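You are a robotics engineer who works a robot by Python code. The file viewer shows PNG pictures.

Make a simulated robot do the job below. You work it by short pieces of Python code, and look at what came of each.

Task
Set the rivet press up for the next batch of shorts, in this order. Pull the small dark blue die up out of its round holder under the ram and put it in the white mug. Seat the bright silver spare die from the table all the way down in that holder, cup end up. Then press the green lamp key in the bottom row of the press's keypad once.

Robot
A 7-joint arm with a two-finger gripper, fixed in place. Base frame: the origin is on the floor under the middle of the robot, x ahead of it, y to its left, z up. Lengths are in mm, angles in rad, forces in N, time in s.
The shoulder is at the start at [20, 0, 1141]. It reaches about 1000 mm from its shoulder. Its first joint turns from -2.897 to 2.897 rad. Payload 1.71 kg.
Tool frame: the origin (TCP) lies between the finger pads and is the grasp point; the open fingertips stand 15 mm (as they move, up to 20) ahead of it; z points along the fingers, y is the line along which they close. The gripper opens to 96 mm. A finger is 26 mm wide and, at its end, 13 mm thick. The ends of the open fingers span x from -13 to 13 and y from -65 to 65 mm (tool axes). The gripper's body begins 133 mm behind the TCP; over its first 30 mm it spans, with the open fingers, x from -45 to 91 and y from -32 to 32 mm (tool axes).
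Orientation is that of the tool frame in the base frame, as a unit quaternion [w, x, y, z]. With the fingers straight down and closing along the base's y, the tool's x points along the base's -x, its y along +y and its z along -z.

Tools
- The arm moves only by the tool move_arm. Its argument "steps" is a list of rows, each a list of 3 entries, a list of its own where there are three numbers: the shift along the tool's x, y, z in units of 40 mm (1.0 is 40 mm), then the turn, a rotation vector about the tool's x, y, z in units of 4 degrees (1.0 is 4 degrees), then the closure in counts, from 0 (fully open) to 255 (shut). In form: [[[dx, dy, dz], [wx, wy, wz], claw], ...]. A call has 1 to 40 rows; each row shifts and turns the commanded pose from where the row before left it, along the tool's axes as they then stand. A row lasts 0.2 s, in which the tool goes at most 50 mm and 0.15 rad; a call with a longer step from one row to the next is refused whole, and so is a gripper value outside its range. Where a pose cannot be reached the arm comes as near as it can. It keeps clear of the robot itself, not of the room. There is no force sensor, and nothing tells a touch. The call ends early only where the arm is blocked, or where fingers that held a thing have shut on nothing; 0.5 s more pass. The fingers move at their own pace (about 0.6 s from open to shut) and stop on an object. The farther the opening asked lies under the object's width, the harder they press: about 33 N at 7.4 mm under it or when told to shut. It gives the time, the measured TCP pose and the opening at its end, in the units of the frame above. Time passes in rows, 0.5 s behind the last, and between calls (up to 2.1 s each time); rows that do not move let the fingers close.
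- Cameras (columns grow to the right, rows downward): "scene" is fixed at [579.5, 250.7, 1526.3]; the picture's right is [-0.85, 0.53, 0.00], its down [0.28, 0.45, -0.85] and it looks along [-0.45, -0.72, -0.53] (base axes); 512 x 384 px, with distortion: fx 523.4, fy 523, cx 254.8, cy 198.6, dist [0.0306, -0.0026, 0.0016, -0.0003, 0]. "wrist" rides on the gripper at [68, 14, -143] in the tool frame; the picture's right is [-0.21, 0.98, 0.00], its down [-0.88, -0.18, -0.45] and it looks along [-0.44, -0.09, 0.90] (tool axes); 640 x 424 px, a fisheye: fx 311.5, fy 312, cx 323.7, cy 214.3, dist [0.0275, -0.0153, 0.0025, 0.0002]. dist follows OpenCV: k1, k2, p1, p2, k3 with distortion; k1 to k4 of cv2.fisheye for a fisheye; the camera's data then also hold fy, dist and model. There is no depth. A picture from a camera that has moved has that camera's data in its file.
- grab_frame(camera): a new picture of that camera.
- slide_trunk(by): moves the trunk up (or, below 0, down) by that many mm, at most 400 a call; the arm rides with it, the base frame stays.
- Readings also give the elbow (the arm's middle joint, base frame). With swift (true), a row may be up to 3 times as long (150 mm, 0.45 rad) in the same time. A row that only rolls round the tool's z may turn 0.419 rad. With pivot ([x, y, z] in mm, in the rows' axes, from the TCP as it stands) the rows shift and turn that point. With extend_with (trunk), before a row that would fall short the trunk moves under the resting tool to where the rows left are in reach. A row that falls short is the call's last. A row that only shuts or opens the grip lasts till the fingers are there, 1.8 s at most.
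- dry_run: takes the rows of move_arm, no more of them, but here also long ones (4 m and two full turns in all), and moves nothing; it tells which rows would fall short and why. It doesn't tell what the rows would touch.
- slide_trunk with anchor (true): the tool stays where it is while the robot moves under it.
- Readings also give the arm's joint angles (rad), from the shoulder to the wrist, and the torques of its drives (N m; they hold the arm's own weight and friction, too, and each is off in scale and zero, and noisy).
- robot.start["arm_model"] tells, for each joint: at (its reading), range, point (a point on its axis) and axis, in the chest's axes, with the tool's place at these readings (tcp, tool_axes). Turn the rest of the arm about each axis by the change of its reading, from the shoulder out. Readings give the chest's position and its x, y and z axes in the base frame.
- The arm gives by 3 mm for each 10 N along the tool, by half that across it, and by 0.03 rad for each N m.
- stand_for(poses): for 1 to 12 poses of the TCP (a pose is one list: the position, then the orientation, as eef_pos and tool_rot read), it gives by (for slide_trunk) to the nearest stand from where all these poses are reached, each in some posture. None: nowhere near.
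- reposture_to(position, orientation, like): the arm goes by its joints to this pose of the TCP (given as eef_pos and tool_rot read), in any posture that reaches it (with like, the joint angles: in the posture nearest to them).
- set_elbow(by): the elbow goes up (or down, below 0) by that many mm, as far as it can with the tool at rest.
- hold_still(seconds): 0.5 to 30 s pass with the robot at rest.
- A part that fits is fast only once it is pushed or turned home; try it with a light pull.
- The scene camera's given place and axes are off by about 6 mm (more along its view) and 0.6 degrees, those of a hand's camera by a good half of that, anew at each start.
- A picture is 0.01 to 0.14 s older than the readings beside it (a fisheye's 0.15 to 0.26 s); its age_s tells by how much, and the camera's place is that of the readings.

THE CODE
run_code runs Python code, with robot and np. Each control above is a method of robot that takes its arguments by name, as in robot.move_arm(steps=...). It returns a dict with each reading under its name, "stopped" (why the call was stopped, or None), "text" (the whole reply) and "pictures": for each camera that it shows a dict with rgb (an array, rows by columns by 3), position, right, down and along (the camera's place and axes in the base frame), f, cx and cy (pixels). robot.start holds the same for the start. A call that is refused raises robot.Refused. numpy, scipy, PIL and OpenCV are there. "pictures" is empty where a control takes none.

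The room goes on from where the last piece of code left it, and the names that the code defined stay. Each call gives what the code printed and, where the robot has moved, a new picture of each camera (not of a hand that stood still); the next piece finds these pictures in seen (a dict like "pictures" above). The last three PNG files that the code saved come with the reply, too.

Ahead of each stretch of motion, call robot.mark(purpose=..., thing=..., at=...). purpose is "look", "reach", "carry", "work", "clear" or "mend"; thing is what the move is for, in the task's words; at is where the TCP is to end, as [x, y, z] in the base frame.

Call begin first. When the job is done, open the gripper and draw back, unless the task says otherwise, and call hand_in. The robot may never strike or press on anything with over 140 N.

Request:
begin()

```text
The code runs in /workdir/runs/start0.
time_s: 0.0
eef_pos: [467.2, -255.1, 1286.0]
tool_rot: [-0.001, 0.001, 1.0, -0.001]
finger_gap: 95.9
joint angles: [0.572, 0.298, 0.04, 1.281, -0.005, 1.548, -0.532]
joint torques: [0.48, -15.79, -1.41, -6.35, -0.29, 0.02, -0.54]
elbow: [148.5, -84.2, 1514.5]
trunk travel left (down, up): [-220.0, 166.0]
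chest position: [19.8, -0.5, 1140.3]
chest axes: [[0.9999, -0.0004, -0.0166], [0.0004, 1.0, 0.0], [0.0166, 0.0, 0.9999]]
at 0 s; pictures: scene, wrist
```

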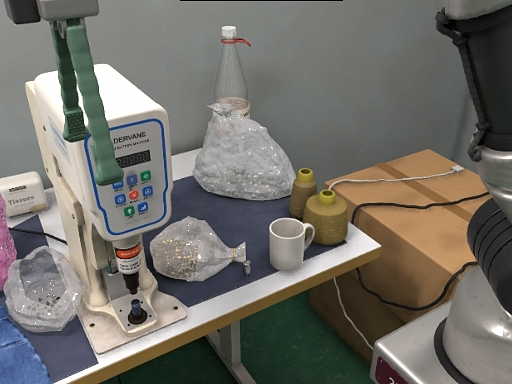

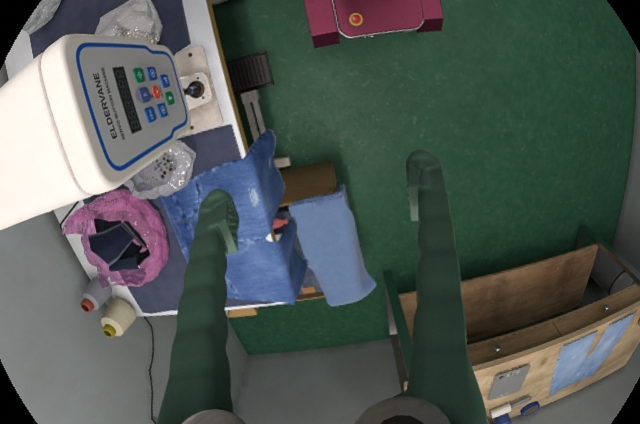

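```python
import cv2, json
from PIL import Image
S=robot.start
print(S.keys())
for k,v in S.items():
    if k not in('pictures',): print(k,v)
for c,p in S['pictures'].items():
    print(c,{k:v for k,v in p.items() if k!='rgb'})
def crop(p,box,s,name):
    a=p['rgb'] if isinstance(p,dict) else p
    im=Image.fromarray(np.asarray(a).astype(np.uint8)).crop(box)
    im=im.resize((im.width*s,im.height*s),Image.BICUBIC); im.save(name)
sc=S['pictures']['scene']; wr=S['pictures']['wrist']
crop(sc,(0,0,512,384),3,'a.png')
crop(sc,(70,220,290,370),6,'b.png')
crop(wr,(60,0,280,200),5,'c.png')
```

```text
dict_keys(['stopped', 'text', 'time_s', 'eef_pos', 'tool_rot', 'finger_gap', 'joint angles', 'joint torques', 'elbow', 'trunk travel left (down, up)', 'chest position', 'chest axes', 'pictures', 'arm_model'])
stopped None
text time_s: 0.0
eef_pos: [467.2, -255.1, 1286.0]
tool_rot: [-0.001, 0.001, 1.0, -0.001]
finger_gap: 95.9
joint angles: [0.572, 0.298, 0.04, 1.281, -0.005, 1.548, -0.532]
joint torques: [0.48, -15.79, -1.41, -6.35, -0.29, 0.02, -0.54]
elbow: [148.5, -84.2, 1514.5]
trunk travel left (down, up): [-220.0, 166.0]
chest position: [19.8, -0.5, 1140.3]
chest axes: [[0.9999, -0.0004, -0.0166], [0.0004, 1.0, 0.0], [0.0166, 0.0, 0.9999]]
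time_s 0.0
eef_pos [467.2, -255.1, 1286.0]
tool_rot [-0.001, 0.001, 1.0, -0.001]
finger_gap 95.9
joint angles [0.572, 0.298, 0.04, 1.281, -0.005, 1.548, -0.532]
joint torques [0.48, -15.79, -1.41, -6.35, -0.29, 0.02, -0.54]
elbow [148.5, -84.2, 1514.5]
trunk travel left (down, up) [-220.0, 166.0]
chest position [19.8, -0.5, 1140.3]
chest axes [[0.9999, -0.0004, -0.0166], [0.0004, 1.0, 0.0], [0.0166, 0.0, 0.9999]]
arm_model {'at': [0.57212, 0.29758, 0.04067, 1.28177, -0.00454, 1.54863, -0.53198], 'range': [[-2.86234, 2.86234], [-1.46608, 2.05949], [-2.56563, 2.56563], [0.03491, 2.56563], [-2.86234, 2.86234], [-2.00713, 2.00713], [-3.00197, 3.00197]], 'point': [[3.9, 0.0, -168.9], [1.1, 0.0, 0.5], [28.9, -19.2, 116.4], [125.9, -82.5, 376.2], [218.3, -137.9, 415.3], [415.9, -254.5, 416.7], [418.2, -254.6, 346.7]], 'axis': [[0.0166, 0.0, -0.9999], [0.5413, 0.8408, 0.009], [0.2307, -0.1588, 0.96], [0.508, 0.8611, 0.0203], [0.8612, -0.5082, 0.0059], [0.508, 0.8612, 0.0159], [0.0322, -0.0006, -0.9995]], 'slides': [False, False, False, False, False, False, False], 'tcp': [424.2, -254.7, 159.8], 'tool_axes': [[-0.9995, 0.0012, -0.0322], [0.0012, 1.0, -0.0005], [0.0322, -0.0006, -0.9995]]}
scene {'position': array([ 579.5,  250.7, 1526.3]), 'right': array([-0.8489,  0.5285,  0.    ]), 'down': array([ 0.2775,  0.4458, -0.851 ]), 'along': array([-0.4498, -0.7225, -0.5251]), 'f': 523.4, 'cx': 254.8, 'cy': 198.6, 'fy': 523.0, 'dist': array([ 0.0306, -0.0026,  0.0016, -0.0003,  0.    ]), 'model': 'radial', 'age_s': 0.055}
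wrist {'position': array([ 396.6, -239.6, 1429.9]), 'right': array([ 0.2064,  0.9784, -0.0017]), 'down': array([ 0.8765, -0.1841,  0.4448]), 'along': array([ 0.4349, -0.0934, -0.8956]), 'f': 311.5, 'cx': 323.7, 'cy': 214.3, 'fy': 312.0, 'dist': array([ 0.0275, -0.0153,  0.0025,  0.0002]), 'model': 'fisheye', 'age_s': 0.18}
at 0 s; pictures: a.png, b.png, c.png
```

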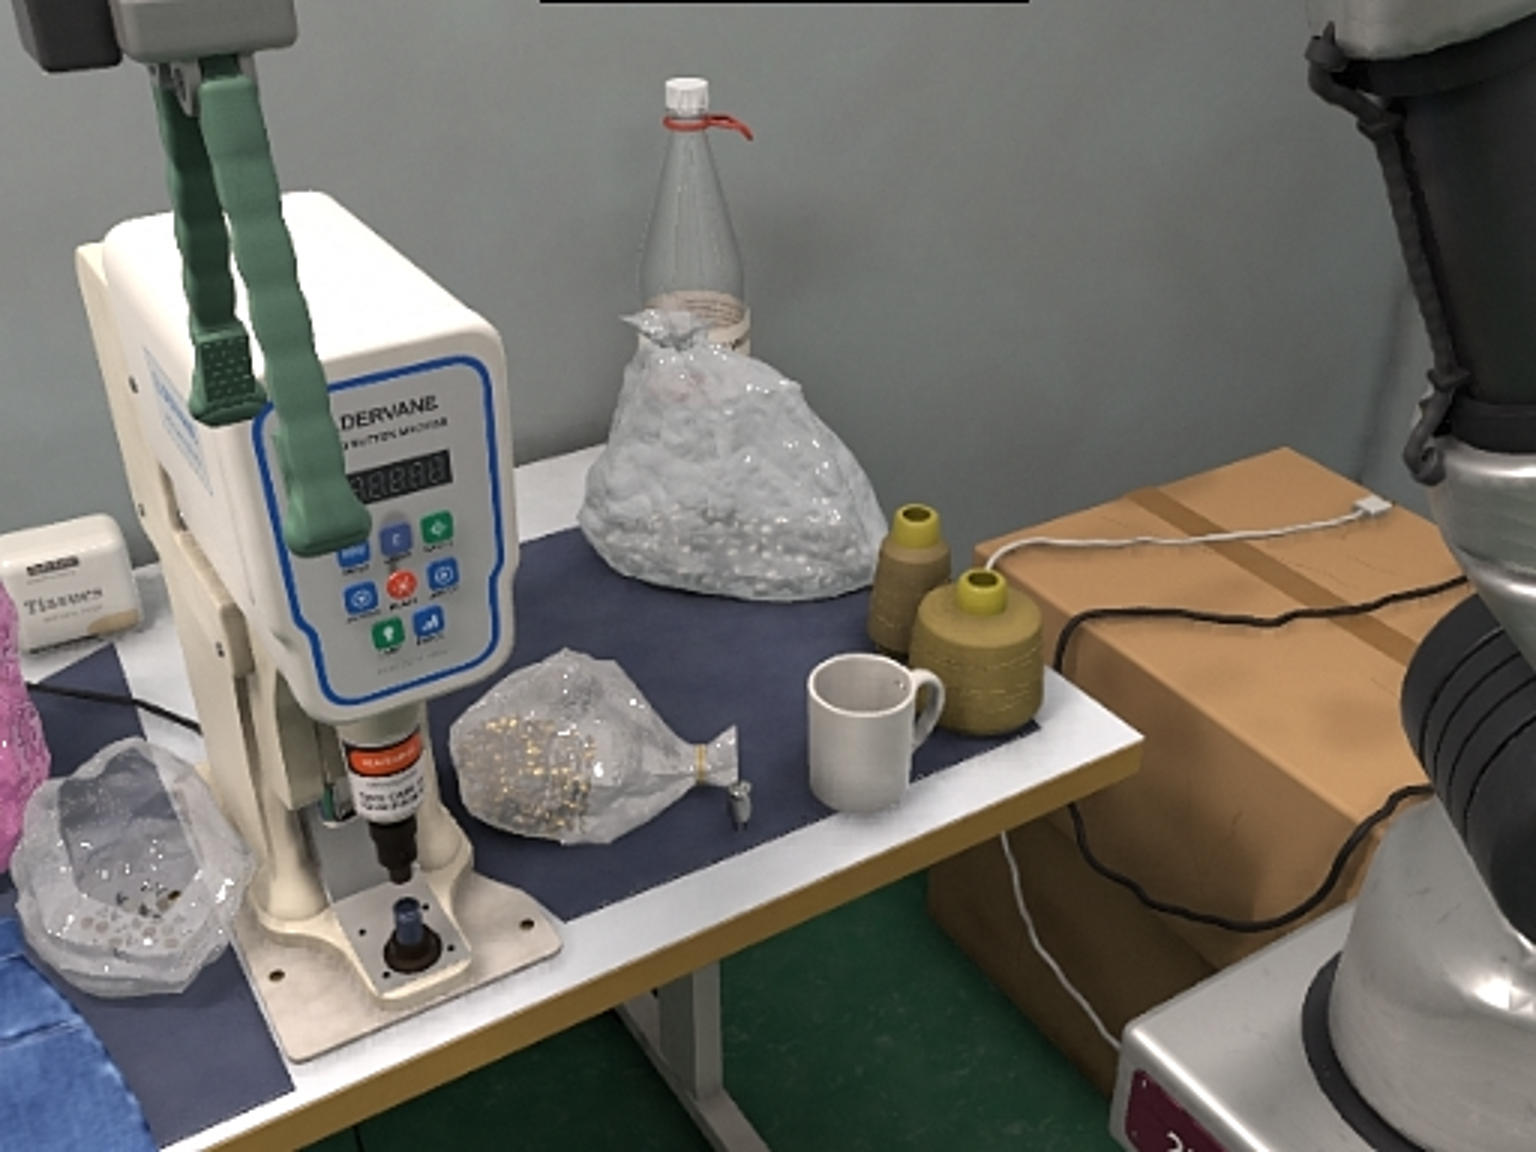

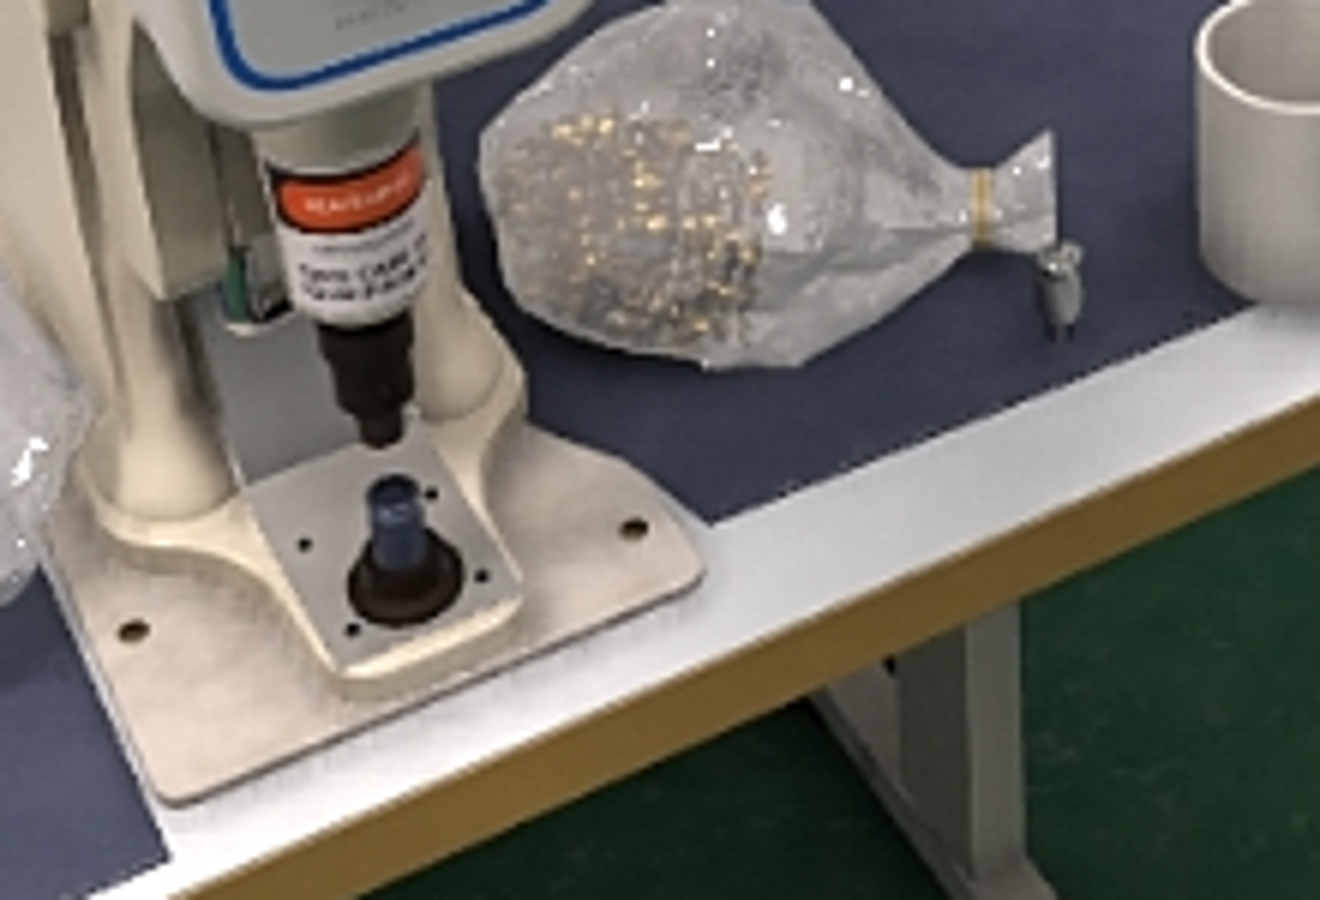

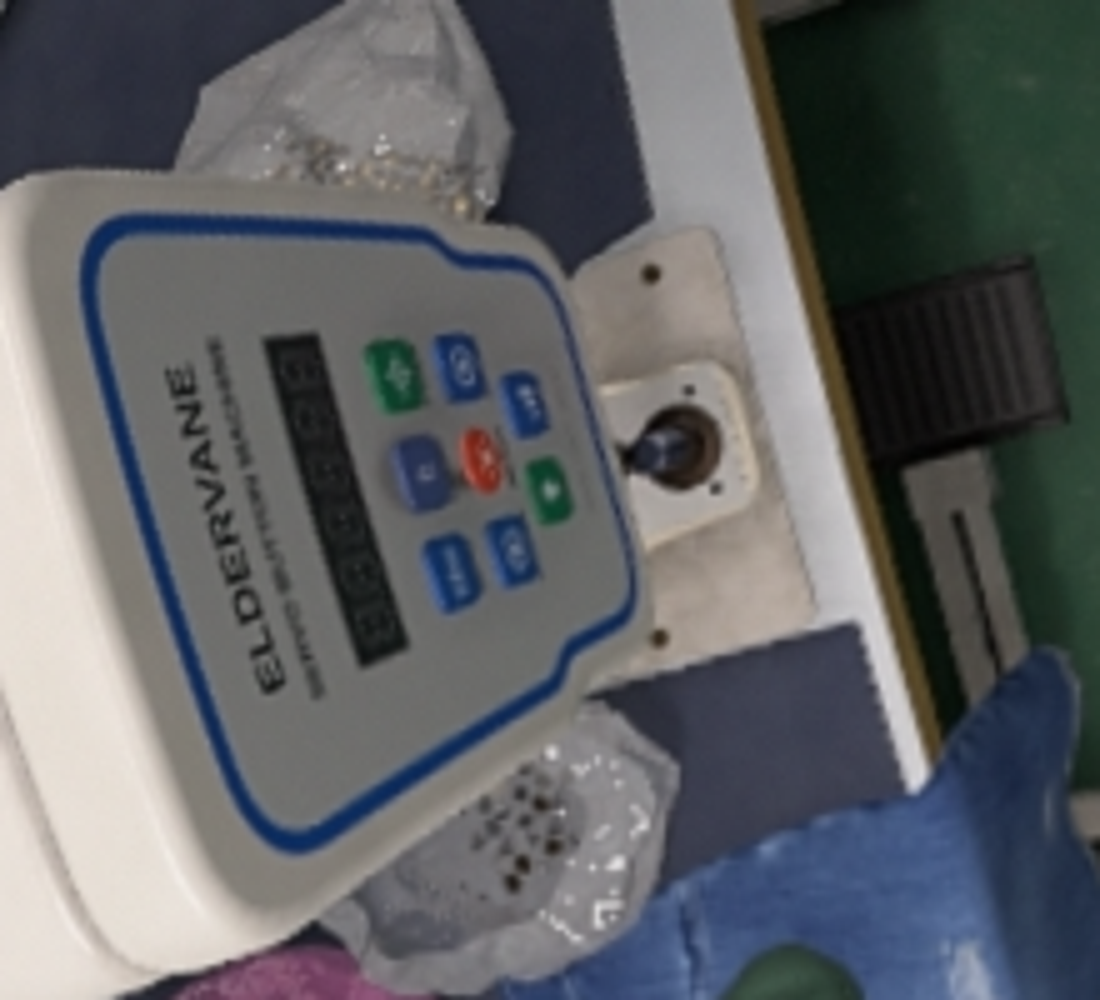

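```python
from scipy.spatial.transform import Rotation as Rot
from scipy.optimize import least_squares
np.set_printoptions(precision=3,suppress=True)
def Kof(p): return np.array([[p['f'],0,p['cx']],[0,p['fy'],p['cy']],[0,0,1.]])
def Rof(p):
    M=np.array([p['right'],p['down'],p['along']],float).T
    u,_,v=np.linalg.svd(M); return u@v
def ray(p,uv):
    a=np.array(uv,float).reshape(1,1,2)
    if p['model']=='fisheye': n=cv2.fisheye.undistortPoints(a,Kof(p),np.array(p['dist'],float))
    else: n=cv2.undistortPoints(a,Kof(p),np.array(p['dist'],float))
    d=Rof(p)@np.array([*n.ravel(),1]); return np.array(p['position'],float),d/np.linalg.norm(d)
def proj(p,X):
    X=np.atleast_2d(np.array(X,float)); c=(X-np.array(p['position']))@Rof(p)
    if p['model']=='fisheye': u,_=cv2.fisheye.projectPoints(c.reshape(-1,1,3),np.zeros(3),np.zeros(3),Kof(p),np.array(p['dist'],float))
    else: u,_=cv2.projectPoints(c.reshape(-1,1,3),np.zeros(3),np.zeros(3),Kof(p),np.array(p['dist'],float))
    return u.reshape(-1,2)
def tri(*obs):
    A=np.zeros((3,3));b=np.zeros(3);rs=[]
    for p,uv in obs:
        o,d=ray(p,uv);M=np.eye(3)-np.outer(d,d);A+=M;b+=M@o;rs.append((M,o))
    X=np.linalg.solve(A,b);return X,[round(float(np.linalg.norm(M@(X-o))),1) for M,o in rs]
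def onz(p,uv,z):
    o,d=ray(p,uv);return o+d*(z-o[2])/d[2]
def un(x,y,box,s): return (box[0]+(x+.5)/s-.5, box[1]+(y+.5)/s-.5)
A=lambda x,y:un(x,y,(0,0),3);B=lambda x,y:un(x,y,(70,220),6);C=lambda x,y:un(x,y,(60,0),5)
pairs={'holeR':(B(634,527),C(651,273)),'holeL':(B(133,630),C(659,638)),'sholeR':(B(482,576),C(689,390)),'sholeL':(B(353,629),C(715,488)),
'die':(B(393,490),C(652,455)),'green':(A(388,633),C(548,490)),'red':(A(401,584),C(482,461)),'greenTop':(A(437,528),C(395,376)),'blueBR':(A(429,622),C(526,404)),'blueML':(A(361,598),C(514,551)),'blueMR':(A(444,575),C(461,367)),
'mat1':(B(710,524),C(653,215)),'mat2':(B(168,858),C(860,623)),'dispTR':(A(449,451),C(264,340))}
for k,(a,b) in pairs.items(): print(k,*tri((sc,a),(wr,b)))
```

```text
holeR [ 292.165 -508.783  774.398] [5.1, 5.1]
holeL [ 449.083 -557.196  767.634] [5.9, 5.9]
sholeR [ 348.452 -500.959  786.957] [5.5, 5.5]
sholeL [ 392.196 -502.647  784.642] [5.4, 5.4]
die [ 371.935 -505.535  832.224] [5.2, 5.2]
green [ 383.282 -419.87  1089.376] [4.4, 4.4]
red [ 373.208 -419.793 1115.473] [4.3, 4.3]
greenTop [ 351.861 -418.414 1142.402] [4.0, 4.0]
blueBR [ 362.014 -418.714 1089.742] [4.1, 4.1]
blueML [ 394.378 -419.602 1113.893] [4.3, 4.3]
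blueMR [ 351.367 -418.471 1114.819] [3.9, 3.9]
mat1 [ 266.38  -504.286  766.692] [5.1, 5.1]
mat2 [ 468.278 -463.972  761.815] [5.2, 5.2]
dispTR [ 341.351 -418.633 1182.51 ] [3.6, 3.6]
at 0 s; pictures: none, as the robot has not moved
```

```python
for k,uv in {'spare foot':B(1062,335),'mug foot front':A(862,812),'table corner':A(1143,738),'edge':B(170,895),'bagneck':B(1052,250)}.items(): print(k,onz(sc,uv,765))
for z in (850,860,870): print(z,onz(sc,A(861,684),z),onz(sc,A(808,686),z),onz(sc,A(914,682),z))
crop(sc,(225,235,275,290),18,'a.png')
crop(sc,(110,270,165,335),16,'b.png')
crop(sc,(30,0,150,200),5,'c.png')
```

```text
spare foot [ 115.91  -528.678  765.   ]
mug foot front [  29.06  -495.474  765.   ]
table corner [-216.209 -452.639  765.   ]
edge [ 477.102 -449.748  765.   ]
bagneck [  93.099 -573.919  765.   ]
850 [   5.216 -535.674  850.   ] [  40.509 -554.533  850.   ] [ -30.211 -516.762  850.   ]
860 [  13.707 -524.047  860.   ] [  48.478 -542.627  860.   ] [ -21.196 -505.414  860.   ]
870 [  22.199 -512.419  870.   ] [  56.448 -530.72   870.   ] [ -12.18  -494.066  870.   ]
at 0 s; pictures: a.png, b.png, c.png
```

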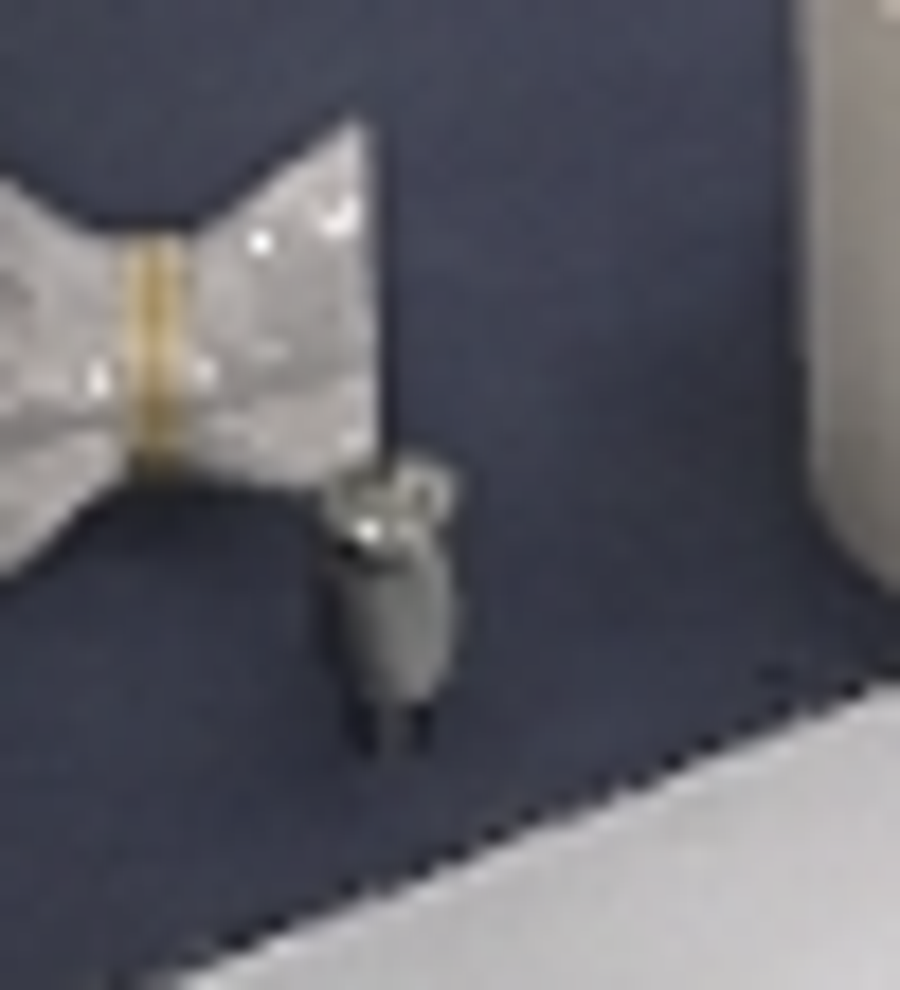

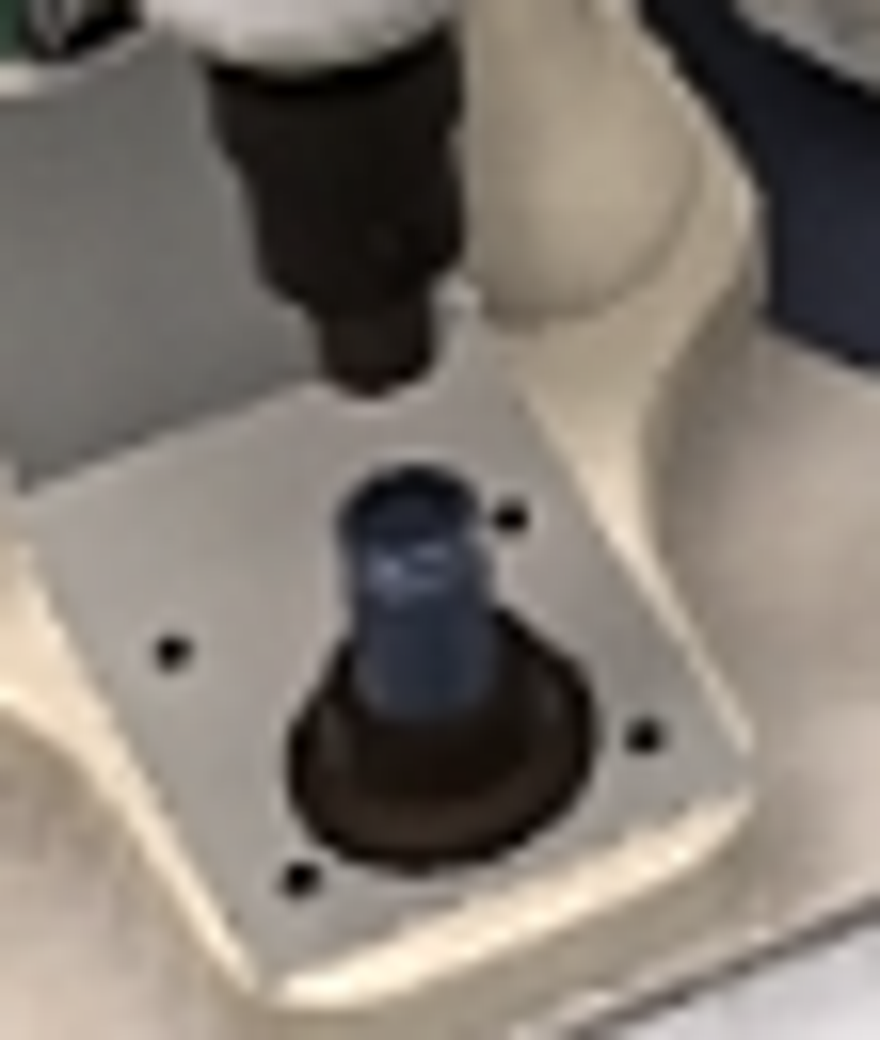

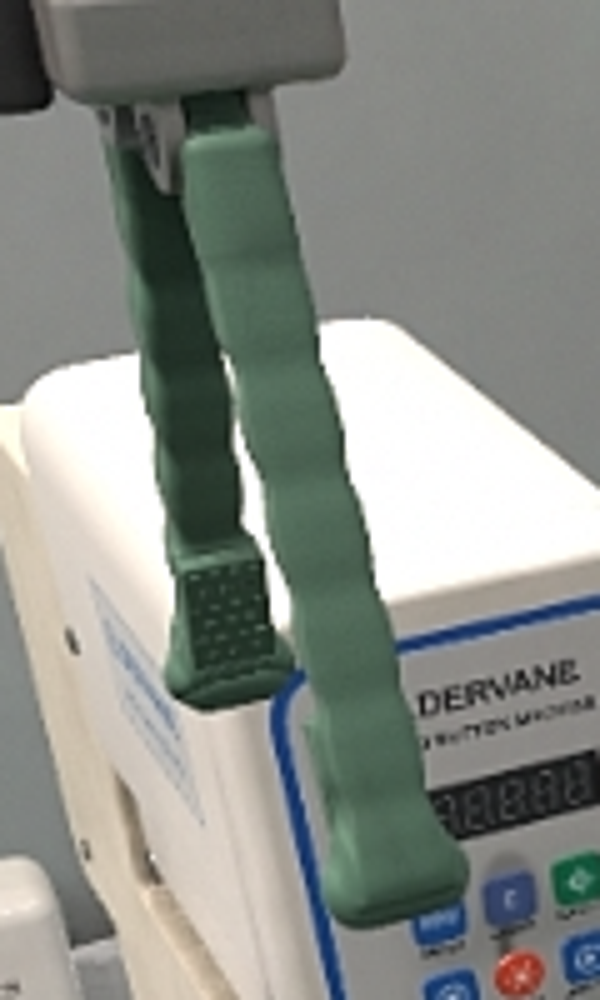

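```python
from scipy.spatial.transform import Slerp
from scipy.interpolate import CubicSpline, PchipInterpolator
def q2R(q): return Rot.from_quat([q[1],q[2],q[3],q[0]])
def R2q(R): q=R.as_quat(); return [float(q[3]),float(q[0]),float(q[1]),float(q[2])]
def ori(tilt,yaw=0):
    # tool z toward -y, tilted down; camera on top; yaw about base z
    t=np.radians(tilt); z=np.array([0,-np.cos(t),-np.sin(t)]); y=np.array([-1.,0,0]); x=np.cross(y,z)
    return Rot.from_euler('z',yaw,degrees=True)*Rot.from_matrix(np.array([x,y,z]).T)
def rows_from(p0,R0,poses):
    rows=[];p=np.array(p0,float);R=R0
    for q,Q,c in poses:
        q=np.array(q,float)
        rows.append([(R.inv().apply(q-p)/40).tolist(),((R.inv()*Q).as_rotvec(degrees=True)/4).tolist(),int(round(c))]);p,R=q,Q
    return rows
p0=np.array(S['eef_pos']);R0=q2R(S['tool_rot'])
for t in (0,10,20):
  for name,P,R in [('die',[372,-505,822],ori(t)),('pre',[372,-400,840],ori(t)),('spare',[116,-529,795],ori(t)),('spare-20',[116,-529,795],ori(t,-20)),('spare-35',[116,-529,795],ori(t,-35)),('key',[383,-400,1089],ori(t)),('prekey',[383,-340,1089],ori(t))]:
    print(t,name,robot.stand_for(poses=[list(map(float,P))+R2q(R)])['text'])
print(robot.stand_for(poses=[[13,-524,795]+R2q(ori(90))])['text'])
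r=robot.dry_run(steps=rows_from(p0,R0,[([400,-300,1000],ori(45,-20),0),([372,-400,840],ori(10),100),([372,-505,822],ori(10),100)]));print(r['text'])
```

```text
0 die by: 0.0
0 pre by: 0.0
0 spare by: 0.0
0 spare-20 by: 0.0
0 spare-35 by: 0.0
0 key by: 0.0
0 prekey by: 0.0
10 die by: 0.0
10 pre by: 0.0
10 spare by: 0.0
10 spare-20 by: 0.0
10 spare-35 by: 0.0
10 key by: 0.0
10 prekey by: 0.0
20 die by: 0.0
20 pre by: 0.0
20 spare by: 0.0
20 spare-20 by: 0.0
20 spare-35 by: 0.0
20 key by: 0.0
20 prekey by: 0.0
by: 0.0
every row is in reach
at 0 s; pictures: scene, wrist
```

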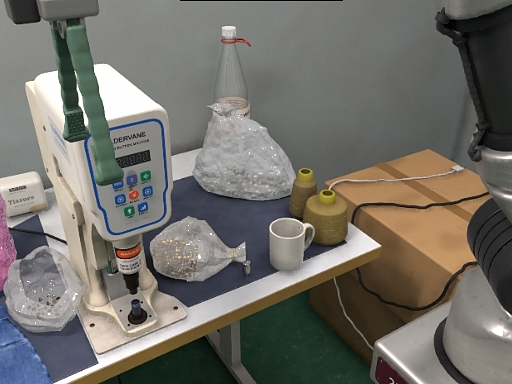

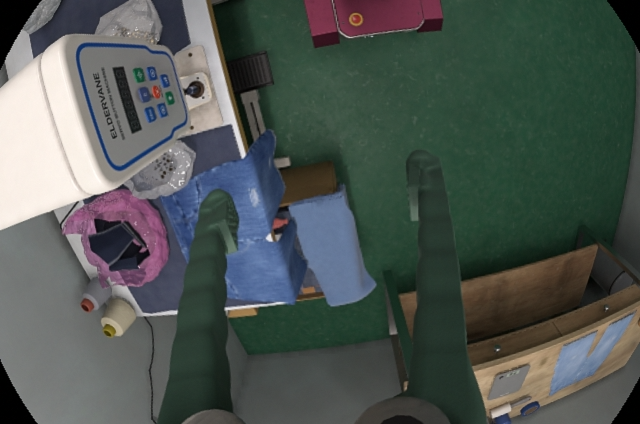

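```python
AM=S['arm_model'];q0=np.array(AM['at']);rng=np.array(AM['range']);PT=np.array(AM['point']);AX=np.array(AM['axis']);AX/=np.linalg.norm(AX,axis=1)[:,None]
CH=np.array(S['chest position']);CA=np.array(S['chest axes']).T
def fk(q,ch=None):
    ch=CH if ch is None else np.array(ch)
    R=np.eye(3);t=np.zeros(3);pts=[];axs=[]
    for i in range(7):
        pts.append(CA@(R@PT[i]+t)+ch);axs.append(CA@R@AX[i])
        Ri=Rot.from_rotvec(AX[i]*(q[i]-q0[i])).as_matrix()
        t=R@(PT[i]-Ri@PT[i])+t;R=R@Ri
    return CA@(R@np.array(AM['tcp'])+t)+ch,Rot.from_matrix(CA@R@np.array(AM['tool_axes']).T),np.array(pts),np.array(axs)
print(fk(q0)[0],fk(q0)[1].as_matrix(),fk(q0)[2])
def ik(q,P,R,ch=None):
    q=q.copy()
    for _ in range(60):
        p,Q,pts,axs=fk(q,ch);e=np.r_[(P-p)/300,(R*Q.inv()).as_rotvec()]
        if np.linalg.norm(e)<1e-4:break
        J=np.vstack([np.cross(axs,p-pts).T/300,axs.T])
        q=np.clip(q+J.T@np.linalg.solve(J@J.T+1e-3*np.eye(6),e),rng[:,0],rng[:,1])
    return q,np.linalg.norm(e)
seq=[([420,-290,1130],ori(35,-35)),([385,-330,1000],ori(12,-8)),([372,-400,840],ori(10)),([372,-505,822],ori(10)),([372,-430,840],ori(10)),([250,-430,880],ori(20,-10)),([13,-524,920],ori(85,-10)),([13,-524,795],ori(90,-10)),([13,-524,920],ori(85,-10)),([140,-450,820],ori(10,-20)),([116,-529,795],ori(10,-20)),([200,-450,840],ori(10,-10)),([372,-440,840],ori(10)),([372,-505,822],ori(10)),([372,-370,850],ori(10)),([383,-370,1089],ori(10))]
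q=q0.copy();pp,RR=p0,R0
for P,R in seq:
    P=np.array(P,float);sl=Slerp([0,1],Rot.concatenate([RR,R]))
    for s in np.linspace(0,1,11)[1:]: q,e=ik(q,pp+(P-pp)*s,sl(s))
    f=fk(q);print(P,q,round(e,3),f[2][3].round(),f[2][5].round());pp,RR=P,R
print(robot.dry_run(steps=rows_from(p0,R0,[(P,R,100) for P,R in seq]))['text'])
```

```text
[ 446.508 -255.37  1293.042] [[-1.     0.002  0.016]
 [ 0.002  1.    -0.001]
 [-0.016 -0.001 -1.   ]] [[  20.896   -0.502  971.352]
 [  20.908   -0.5   1140.782]
 [  50.622  -19.712 1256.209]
 [ 151.899  -83.05  1514.372]
 [ 244.917 -138.487 1551.935]
 [ 442.474 -255.166 1550.054]
 [ 443.612 -255.267 1480.023]]
[ 420. -290. 1130.] [ 0.252  0.562  0.043  1.693 -0.884  1.463 -0.795] 0.0 [ 261.  -61. 1461.] [ 541. -117. 1277.]
[ 385. -330. 1000.] [ 0.108  0.838 -0.109  2.174 -1.574  1.277 -0.135] 0.0 [ 343.  -40. 1382.] [ 420.  -81. 1053.]
[ 372. -400.  840.] [ 0.212  1.285 -0.194  2.032 -1.908  1.269  0.224] 0.0 [ 407.  -92. 1218.] [ 372. -147.  885.]
[ 372. -505.  822.] [ 0.367  1.353 -0.295  1.843 -2.061  1.158  0.175] 0.0 [ 391. -155. 1192.] [ 372. -252.  867.]
[ 372. -430.  840.] [ 0.256  1.291 -0.228  1.996 -1.959  1.238  0.211] 0.0 [ 403. -109. 1216.] [ 372. -177.  885.]
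[ 250. -430.  880.] [ 0.385  1.081 -0.244  2.309 -2.052  1.117  0.326] 0.0 [ 363. -149. 1297.] [ 292. -192.  968.]
[  13. -524.  920.] [ 1.397  0.682 -0.246  1.875 -2.862 -0.53  -0.074] 0.0 [  60. -281. 1430.] [  17. -502. 1176.]
[  13. -524.  795.] [ 1.465  0.958 -0.168  1.768 -2.817 -0.443 -0.112] 0.0 [  51. -350. 1341.] [  13. -524. 1052.]
[  13. -524.  920.] [ 1.397  0.682 -0.246  1.875 -2.861 -0.53  -0.075] 0.0 [  61. -281. 1430.] [  17. -502. 1176.]
[ 140. -450.  820.] [ 0.729  1.363 -0.063  2.214 -2.026  1.522  0.423] 0.0 [ 319. -270. 1186.] [ 227. -212.  865.]
[ 116. -529.  795.] [ 0.837  1.408 -0.168  2.04  -2.17   1.417  0.349] 0.0 [ 286. -304. 1169.] [ 203. -291.  840.]
[ 200. -450.  840.] [ 0.654  1.307 -0.071  2.246 -2.123  1.546  0.39 ] 0.0 [ 335. -245. 1209.] [ 244. -201.  885.]
[ 372. -440.  840.] [ 0.5    1.268  0.014  1.982 -2.08   1.46   0.09 ] 0.0 [ 368. -190. 1224.] [ 372. -187.  885.]
[ 372. -505.  822.] [ 0.58   1.318 -0.047  1.843 -2.172  1.369  0.042] 0.0 [ 354. -221. 1204.] [ 372. -252.  867.]
[ 372. -370.  850.] [ 0.411  1.248  0.096  2.081 -1.957  1.55   0.139] 0.0 [ 384. -155. 1232.] [ 372. -117.  895.]
[ 383. -370. 1089.] [ 0.437  0.606  0.152  2.29  -1.849  1.405 -0.268] 0.0 [ 260. -106. 1450.] [ 383. -117. 1134.]
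every row is in reach
at 0 s; pictures: scene, wrist
```

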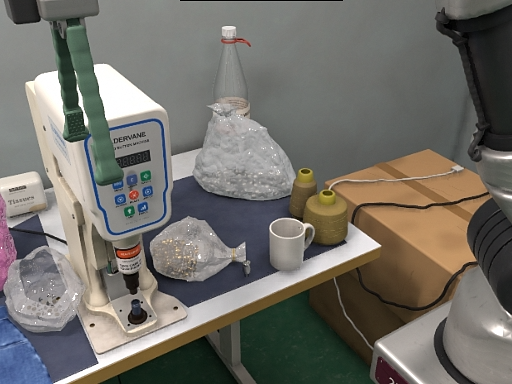

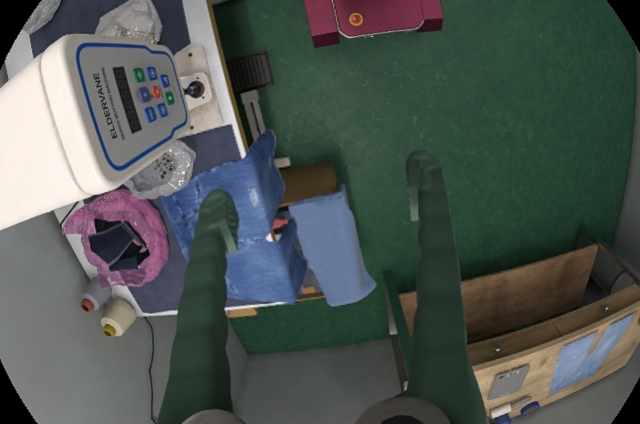

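```python
for P in (p0,fk(q0)[0]):
    print(proj(sc,[P+R0.apply(v) for v in ([0,-56,15],[0,56,15],[0,-48,0])]))
print(proj(wr,[p0+R0.apply(v) for v in ([13,-56,15],[13,56,15],[0,-48,0],[0,48,0],[0,0,0])]))
print(R0.inv().apply(wr['position']-p0),(R0.inv().as_matrix()@Rof(wr)).T)
crop(wr,(170,130,480,300),4,'a.png')
```

```text
[[ 75.522 141.378]
 [108.085 183.949]
 [ 75.081 131.679]]
[[ 92.714 131.523]
 [127.558 172.056]
 [ 92.679 121.693]]
[[223.458 201.985]
 [418.647 163.607]
 [236.786 231.815]
 [413.964 198.658]
 [323.04  215.707]]
[  70.918   15.071 -143.789] [[-0.204  0.979 -0.001]
 [-0.876 -0.183 -0.446]
 [-0.437 -0.091  0.895]]
at 0 s; pictures: a.png
```

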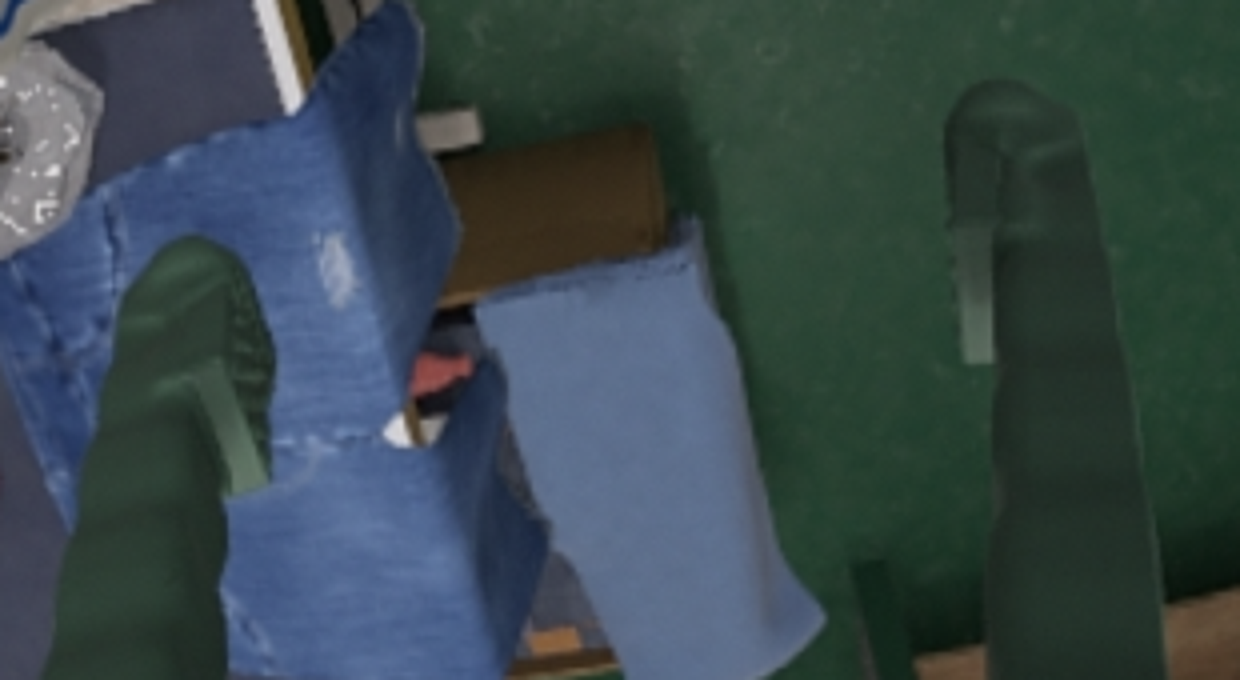

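```python
cmd={'p':p0.copy(),'R':R0,'c':0}
views=[dict(p=p0,R=R0,w=wr,s=sc,r=S)]
def plan(wps,v=40,w=0.13,nmin=2,ease=0.3):
    """smooth path through waypoints (pos,Rot,claw)"""
    P=np.array([cmd['p']]+[np.array(x[0],float) for x in wps]);Rs=Rot.concatenate([cmd['R']]+[x[1] for x in wps]);Cs=[cmd['c']]+[x[2] for x in wps]
    d=[max(np.linalg.norm(P[i+1]-P[i])/v,(Rs[i].inv()*Rs[i+1]).magnitude()/w,1e-3) for i in range(len(wps))]
    T=np.r_[0,np.cumsum(d)];fp=PchipInterpolator(T,P);rv=(Rs[0].inv()*Rs).as_rotvec();fr=PchipInterpolator(T,rv)
    u=np.linspace(0,T[-1],400);pp=fp(u);rr=Rs[0]*Rot.from_rotvec(fr(u))
    ds=np.maximum(np.maximum(np.linalg.norm(np.diff(pp,axis=0),axis=1)/v,(rr[:-1].inv()*rr[1:]).magnitude()/w),1e-9);L=np.r_[0,np.cumsum(ds)]
    n=max(nmin,int(np.ceil(L[-1])))
    while True:
        k=np.arange(n);wt=np.minimum(1,np.minimum(k+1,n-k)*ease+0.1)
        if L[-1]*wt.max()/wt.sum()<=1.0:break
        n+=1
    s=np.interp(np.cumsum(wt)/wt.sum()*L[-1],L,u)
    return [(fp(t),Rs[0]*Rot.from_rotvec(fr(t)),np.interp(t,T,Cs)) for t in s]
def run(poses):
    r=robot.move_arm(steps=rows_from(cmd['p'],cmd['R'],poses))
    cmd.update(p=np.array(poses[-1][0],float),R=poses[-1][1],c=int(round(poses[-1][2])))
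    p=np.array(r['eef_pos']);R=q2R(r['tool_rot'])
    print(len(poses),'rows;',r['text']);print('stopped',r['stopped'],'err',p-cmd['p'],(R*cmd['R'].inv()).as_rotvec(degrees=True))
    pics=r['pictures']
    views.append(dict(p=p,R=R,w=robot.grab_frame(camera='wrist')['pictures']['wrist'],s=robot.grab_frame(camera='scene')['pictures']['scene'],r=r,cp=cmd['p'].copy(),cR=cmd['R']))
    w=views[-1]['w'];print('view',len(views)-1,'cam in tool',R.inv().apply(w['position']-p))
    return r
ps=plan([([405,-330,1030],ori(22,-18),90)])
print(len(ps),robot.dry_run(steps=rows_from(cmd['p'],cmd['R'],ps))['text'])
robot.mark(purpose='reach',thing='small dark blue die',at=[372,-505,822])
r=run(ps)
crop(views[-1]['w'],(0,0,640,424),2,'a.png')
```

```text
15 every row is in reach
15 rows; time_s: 4.2
eef_pos: [404.3, -328.4, 1030.1]
tool_rot: [-0.452, -0.487, 0.671, -0.33]
finger_gap: 61.9
joint angles: [0.145, 0.684, -0.106, 2.059, -1.309, 1.185, -0.419]
joint torques: [0.83, -18.74, -3.0, -2.28, -0.86, 0.95, -0.55]
elbow: [302.5, -45.5, 1428.1]
joints allow a turn about the tool's z of: [5.411, -2.618]
trunk travel left (down, up): [-220.0, 166.0]
chest position: [19.7, -0.4, 1140.3]
chest axes: [[0.9999, -0.0004, -0.0165], [0.0004, 1.0, 0.0], [0.0165, 0.0, 0.9999]]
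stopped None err [-0.7  1.6  0.1] [-0.083 -0.13   0.044]
view 1 cam in tool [  67.742   15.523 -143.631]
at 4 s; pictures: scene, wrist, a.png
```

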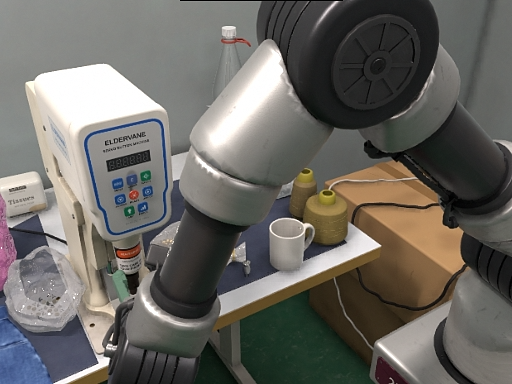

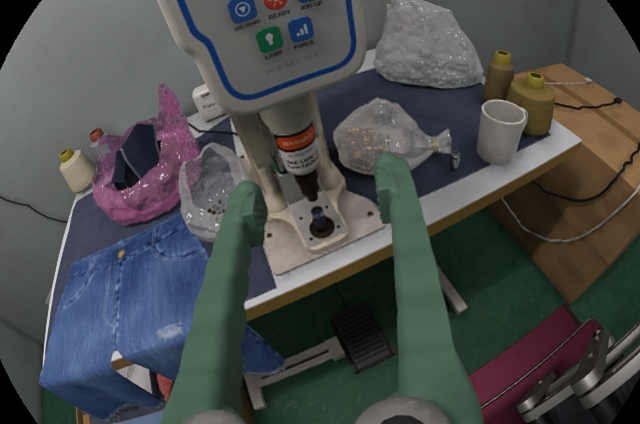

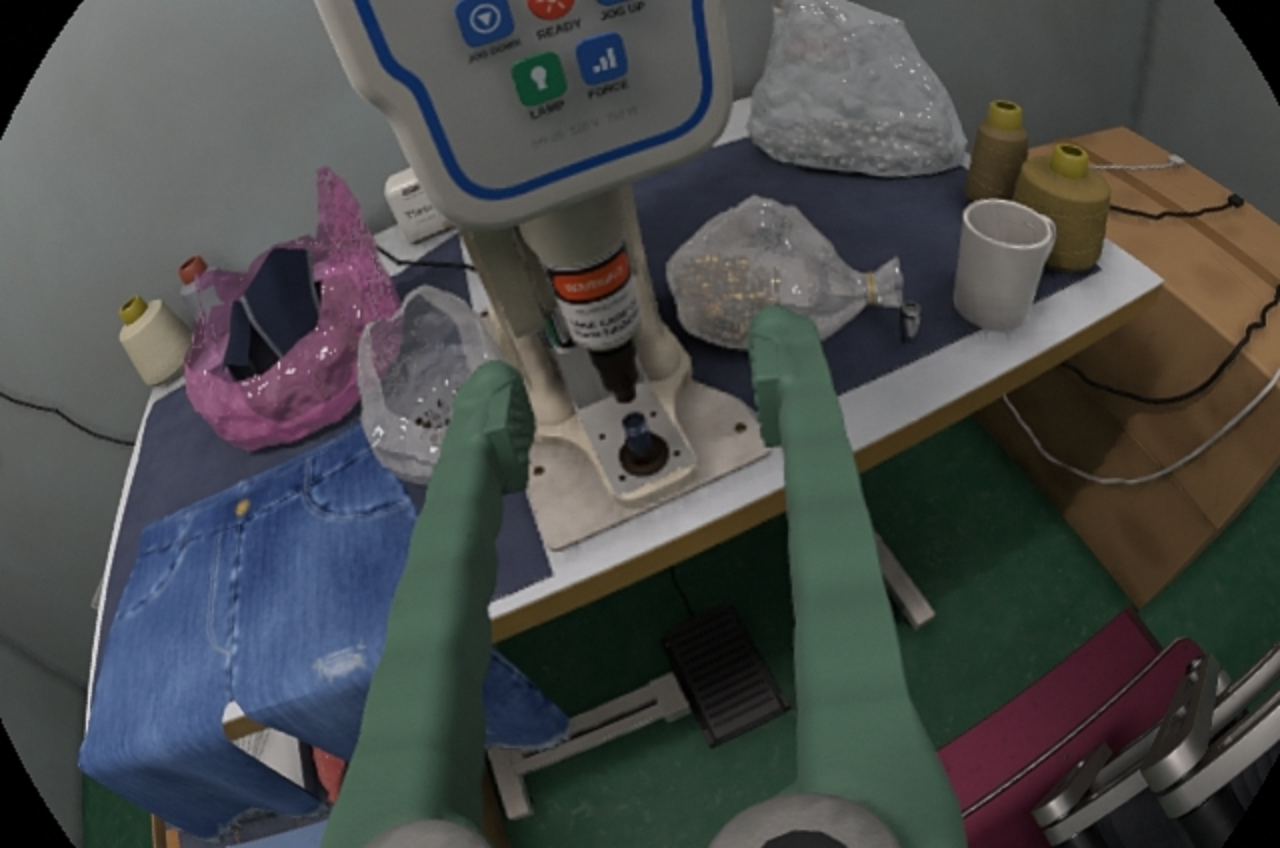

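```python
w1=views[1]['w']
crop(w1,(255,170,395,285),9,'a.png')
crop(w1,(210,0,340,80),9,'b.png')
crop(w1,(420,80,600,190),7,'c.png')
print(proj(w1,[[372,-505.5,832],[383.3,-419.9,1089.4],[292.2,-508.8,774.4]]))
```

```text
[[323.079 214.372]
 [279.461  46.183]
 [375.85  216.288]]
at 4 s; pictures: a.png, b.png, c.png
```

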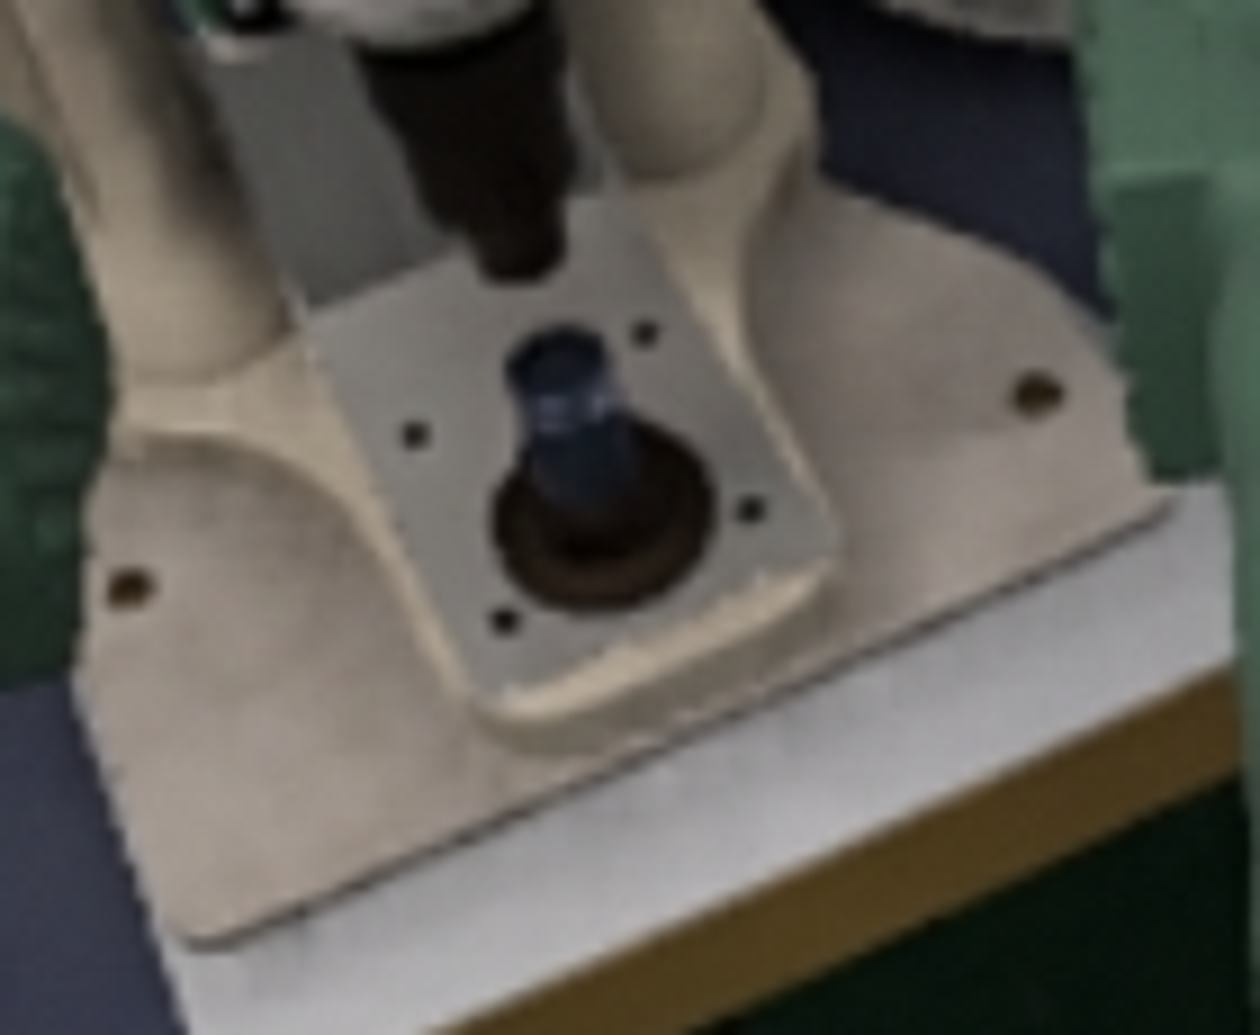

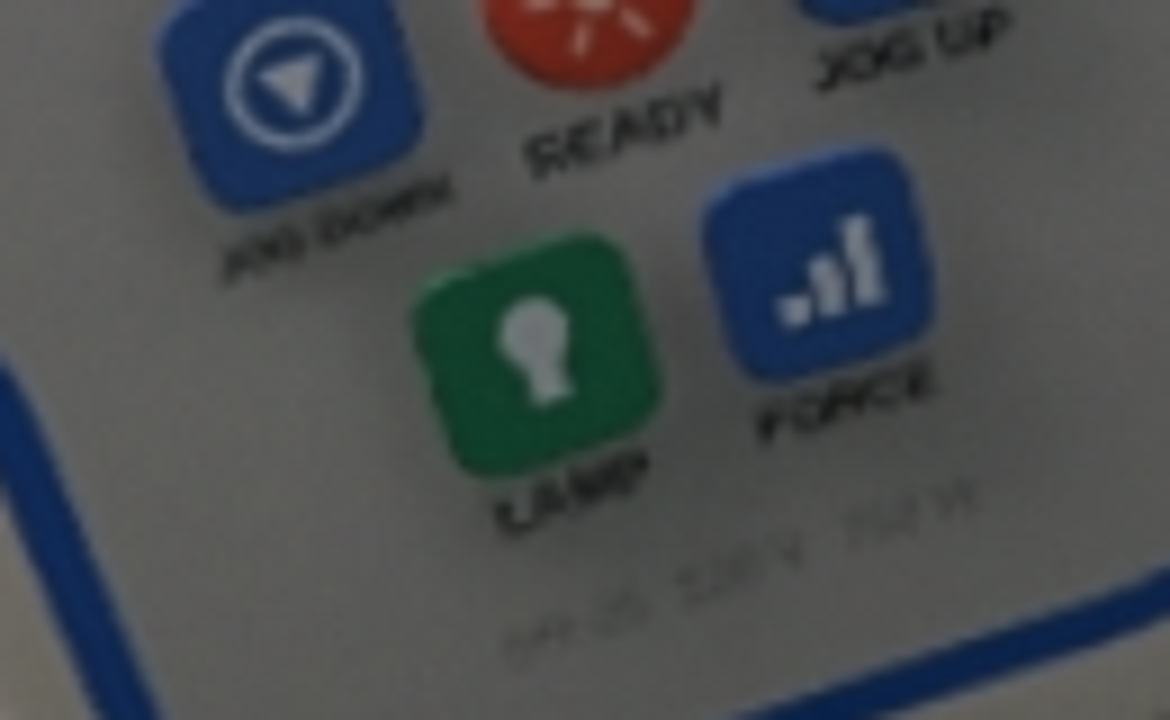

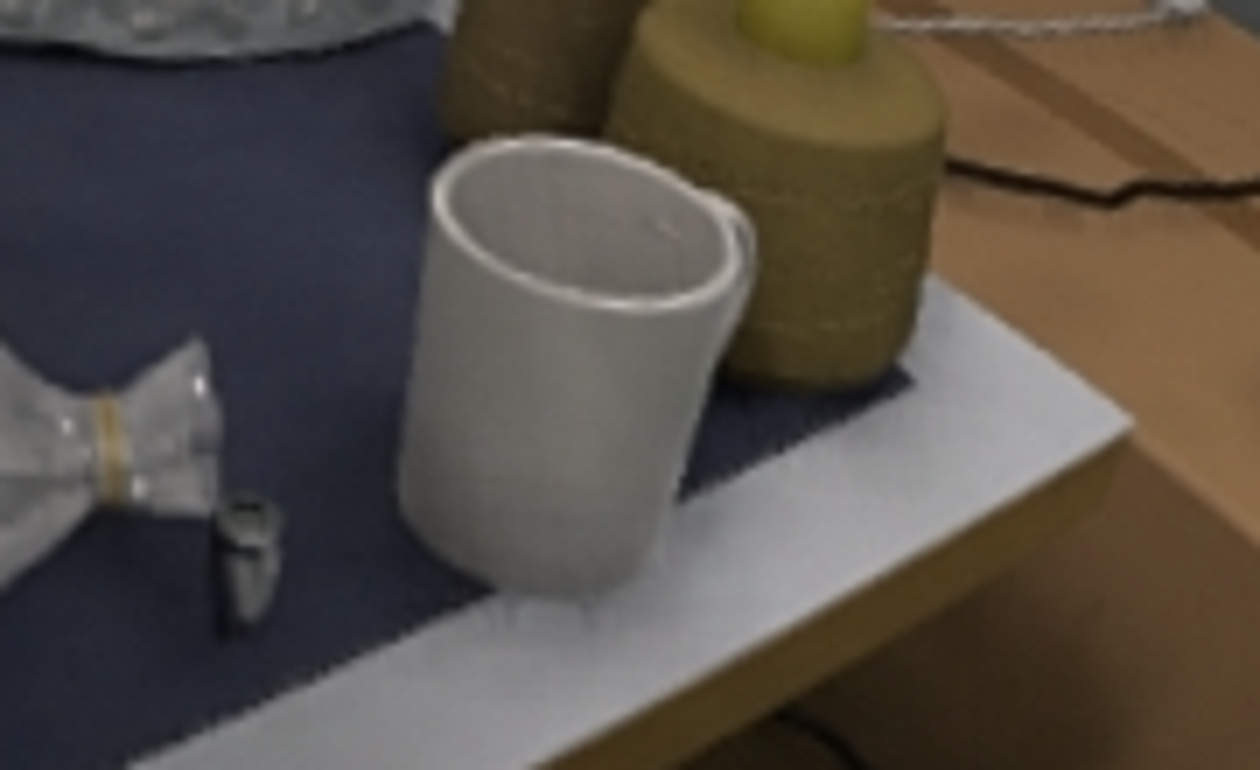

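```python
a1=lambda x,y:un(x,y,(255,170),9);b1=lambda x,y:un(x,y,(210,0),9);c1=lambda x,y:un(x,y,(420,80),7)
sb=lambda x,y:un(x,y,(110,270),16)
OBS={k:{'s':a,0:b} for k,(a,b) in pairs.items()}
OBS['sholeR']['s']=sb(645,736);OBS['sholeL']['s']=sb(299,878);OBS['bholeR']={'s':sb(511,517)};OBS['bholeL']={'s':sb(171,651)}
OBS['die']={'s':sb(410,515)}
OBS['corner']={'s':A(1143,738)};OBS['mug']={'s':A(861,684)}
del OBS['dispTR']
for k,v in {'holeR':a1(1037,394),'holeL':a1(129,587),'sholeR':a1(750,509),'sholeL':a1(505,620),'bholeR':a1(644,333),'bholeL':a1(415,435),'die':a1(558,365),'green':b1(538,356),'blueBR':b1(820,268),'blueML':b1(294,84),'corner':c1(1135,422),'mug':c1(588,222),'mat2':un(553,575,(0,0),2)}.items(): OBS[k][1]=v
for k,o in OBS.items():
    if 0 in o and 1 in o: print(k,*tri((wr,o[0]),(w1,o[1])))
robot.mark(purpose='reach',thing='small dark blue die',at=[376,-510,822])
r=run(plan([([385,-370,890],ori(11,-6),120),([376,-425,835],ori(6,0),135)]))
crop(views[-1]['w'],(0,0,640,424),2,'a.png')
```

```text
holeR [ 296.504 -503.282  790.779] [7.0, 7.0]
holeL [ 447.3   -536.262  805.594] [6.3, 6.3]
sholeR [ 352.04  -491.219  810.722] [7.0, 7.0]
sholeL [ 394.23  -489.621  813.784] [6.7, 6.7]
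green [ 384.278 -414.934 1097.033] [4.8, 4.8]
blueBR [ 363.496 -414.874 1096.723] [4.7, 4.7]
blueML [ 394.958 -414.221 1121.134] [4.4, 4.4]
mat2 [ 464.208 -446.867  805.155] [5.1, 5.1]
8 rows; time_s: 6.2
eef_pos: [373.3, -425.2, 833.2]
tool_rot: [-0.474, -0.524, 0.526, -0.473]
finger_gap: 45.1
joint angles: [0.182, 1.354, -0.291, 2.0, -1.908, 1.251, 0.298]
joint torques: [0.4, -20.92, -5.72, 2.0, 0.03, 1.27, -0.44]
elbow: [415.1, -84.9, 1189.8]
joints allow a turn about the tool's z of: [3.142, -3.316]
trunk travel left (down, up): [-220.0, 166.0]
chest position: [18.5, 1.0, 1139.2]
chest axes: [[0.9999, -0.0002, -0.0166], [0.0002, 1.0, 0.0], [0.0166, 0.0, 0.9999]]
stopped None err [-2.7 -0.2 -1.8] [-0.095 -0.048 -0.175]
view 2 cam in tool [  68.471   14.248 -144.87 ]
at 6 s; pictures: scene, wrist, a.png
```

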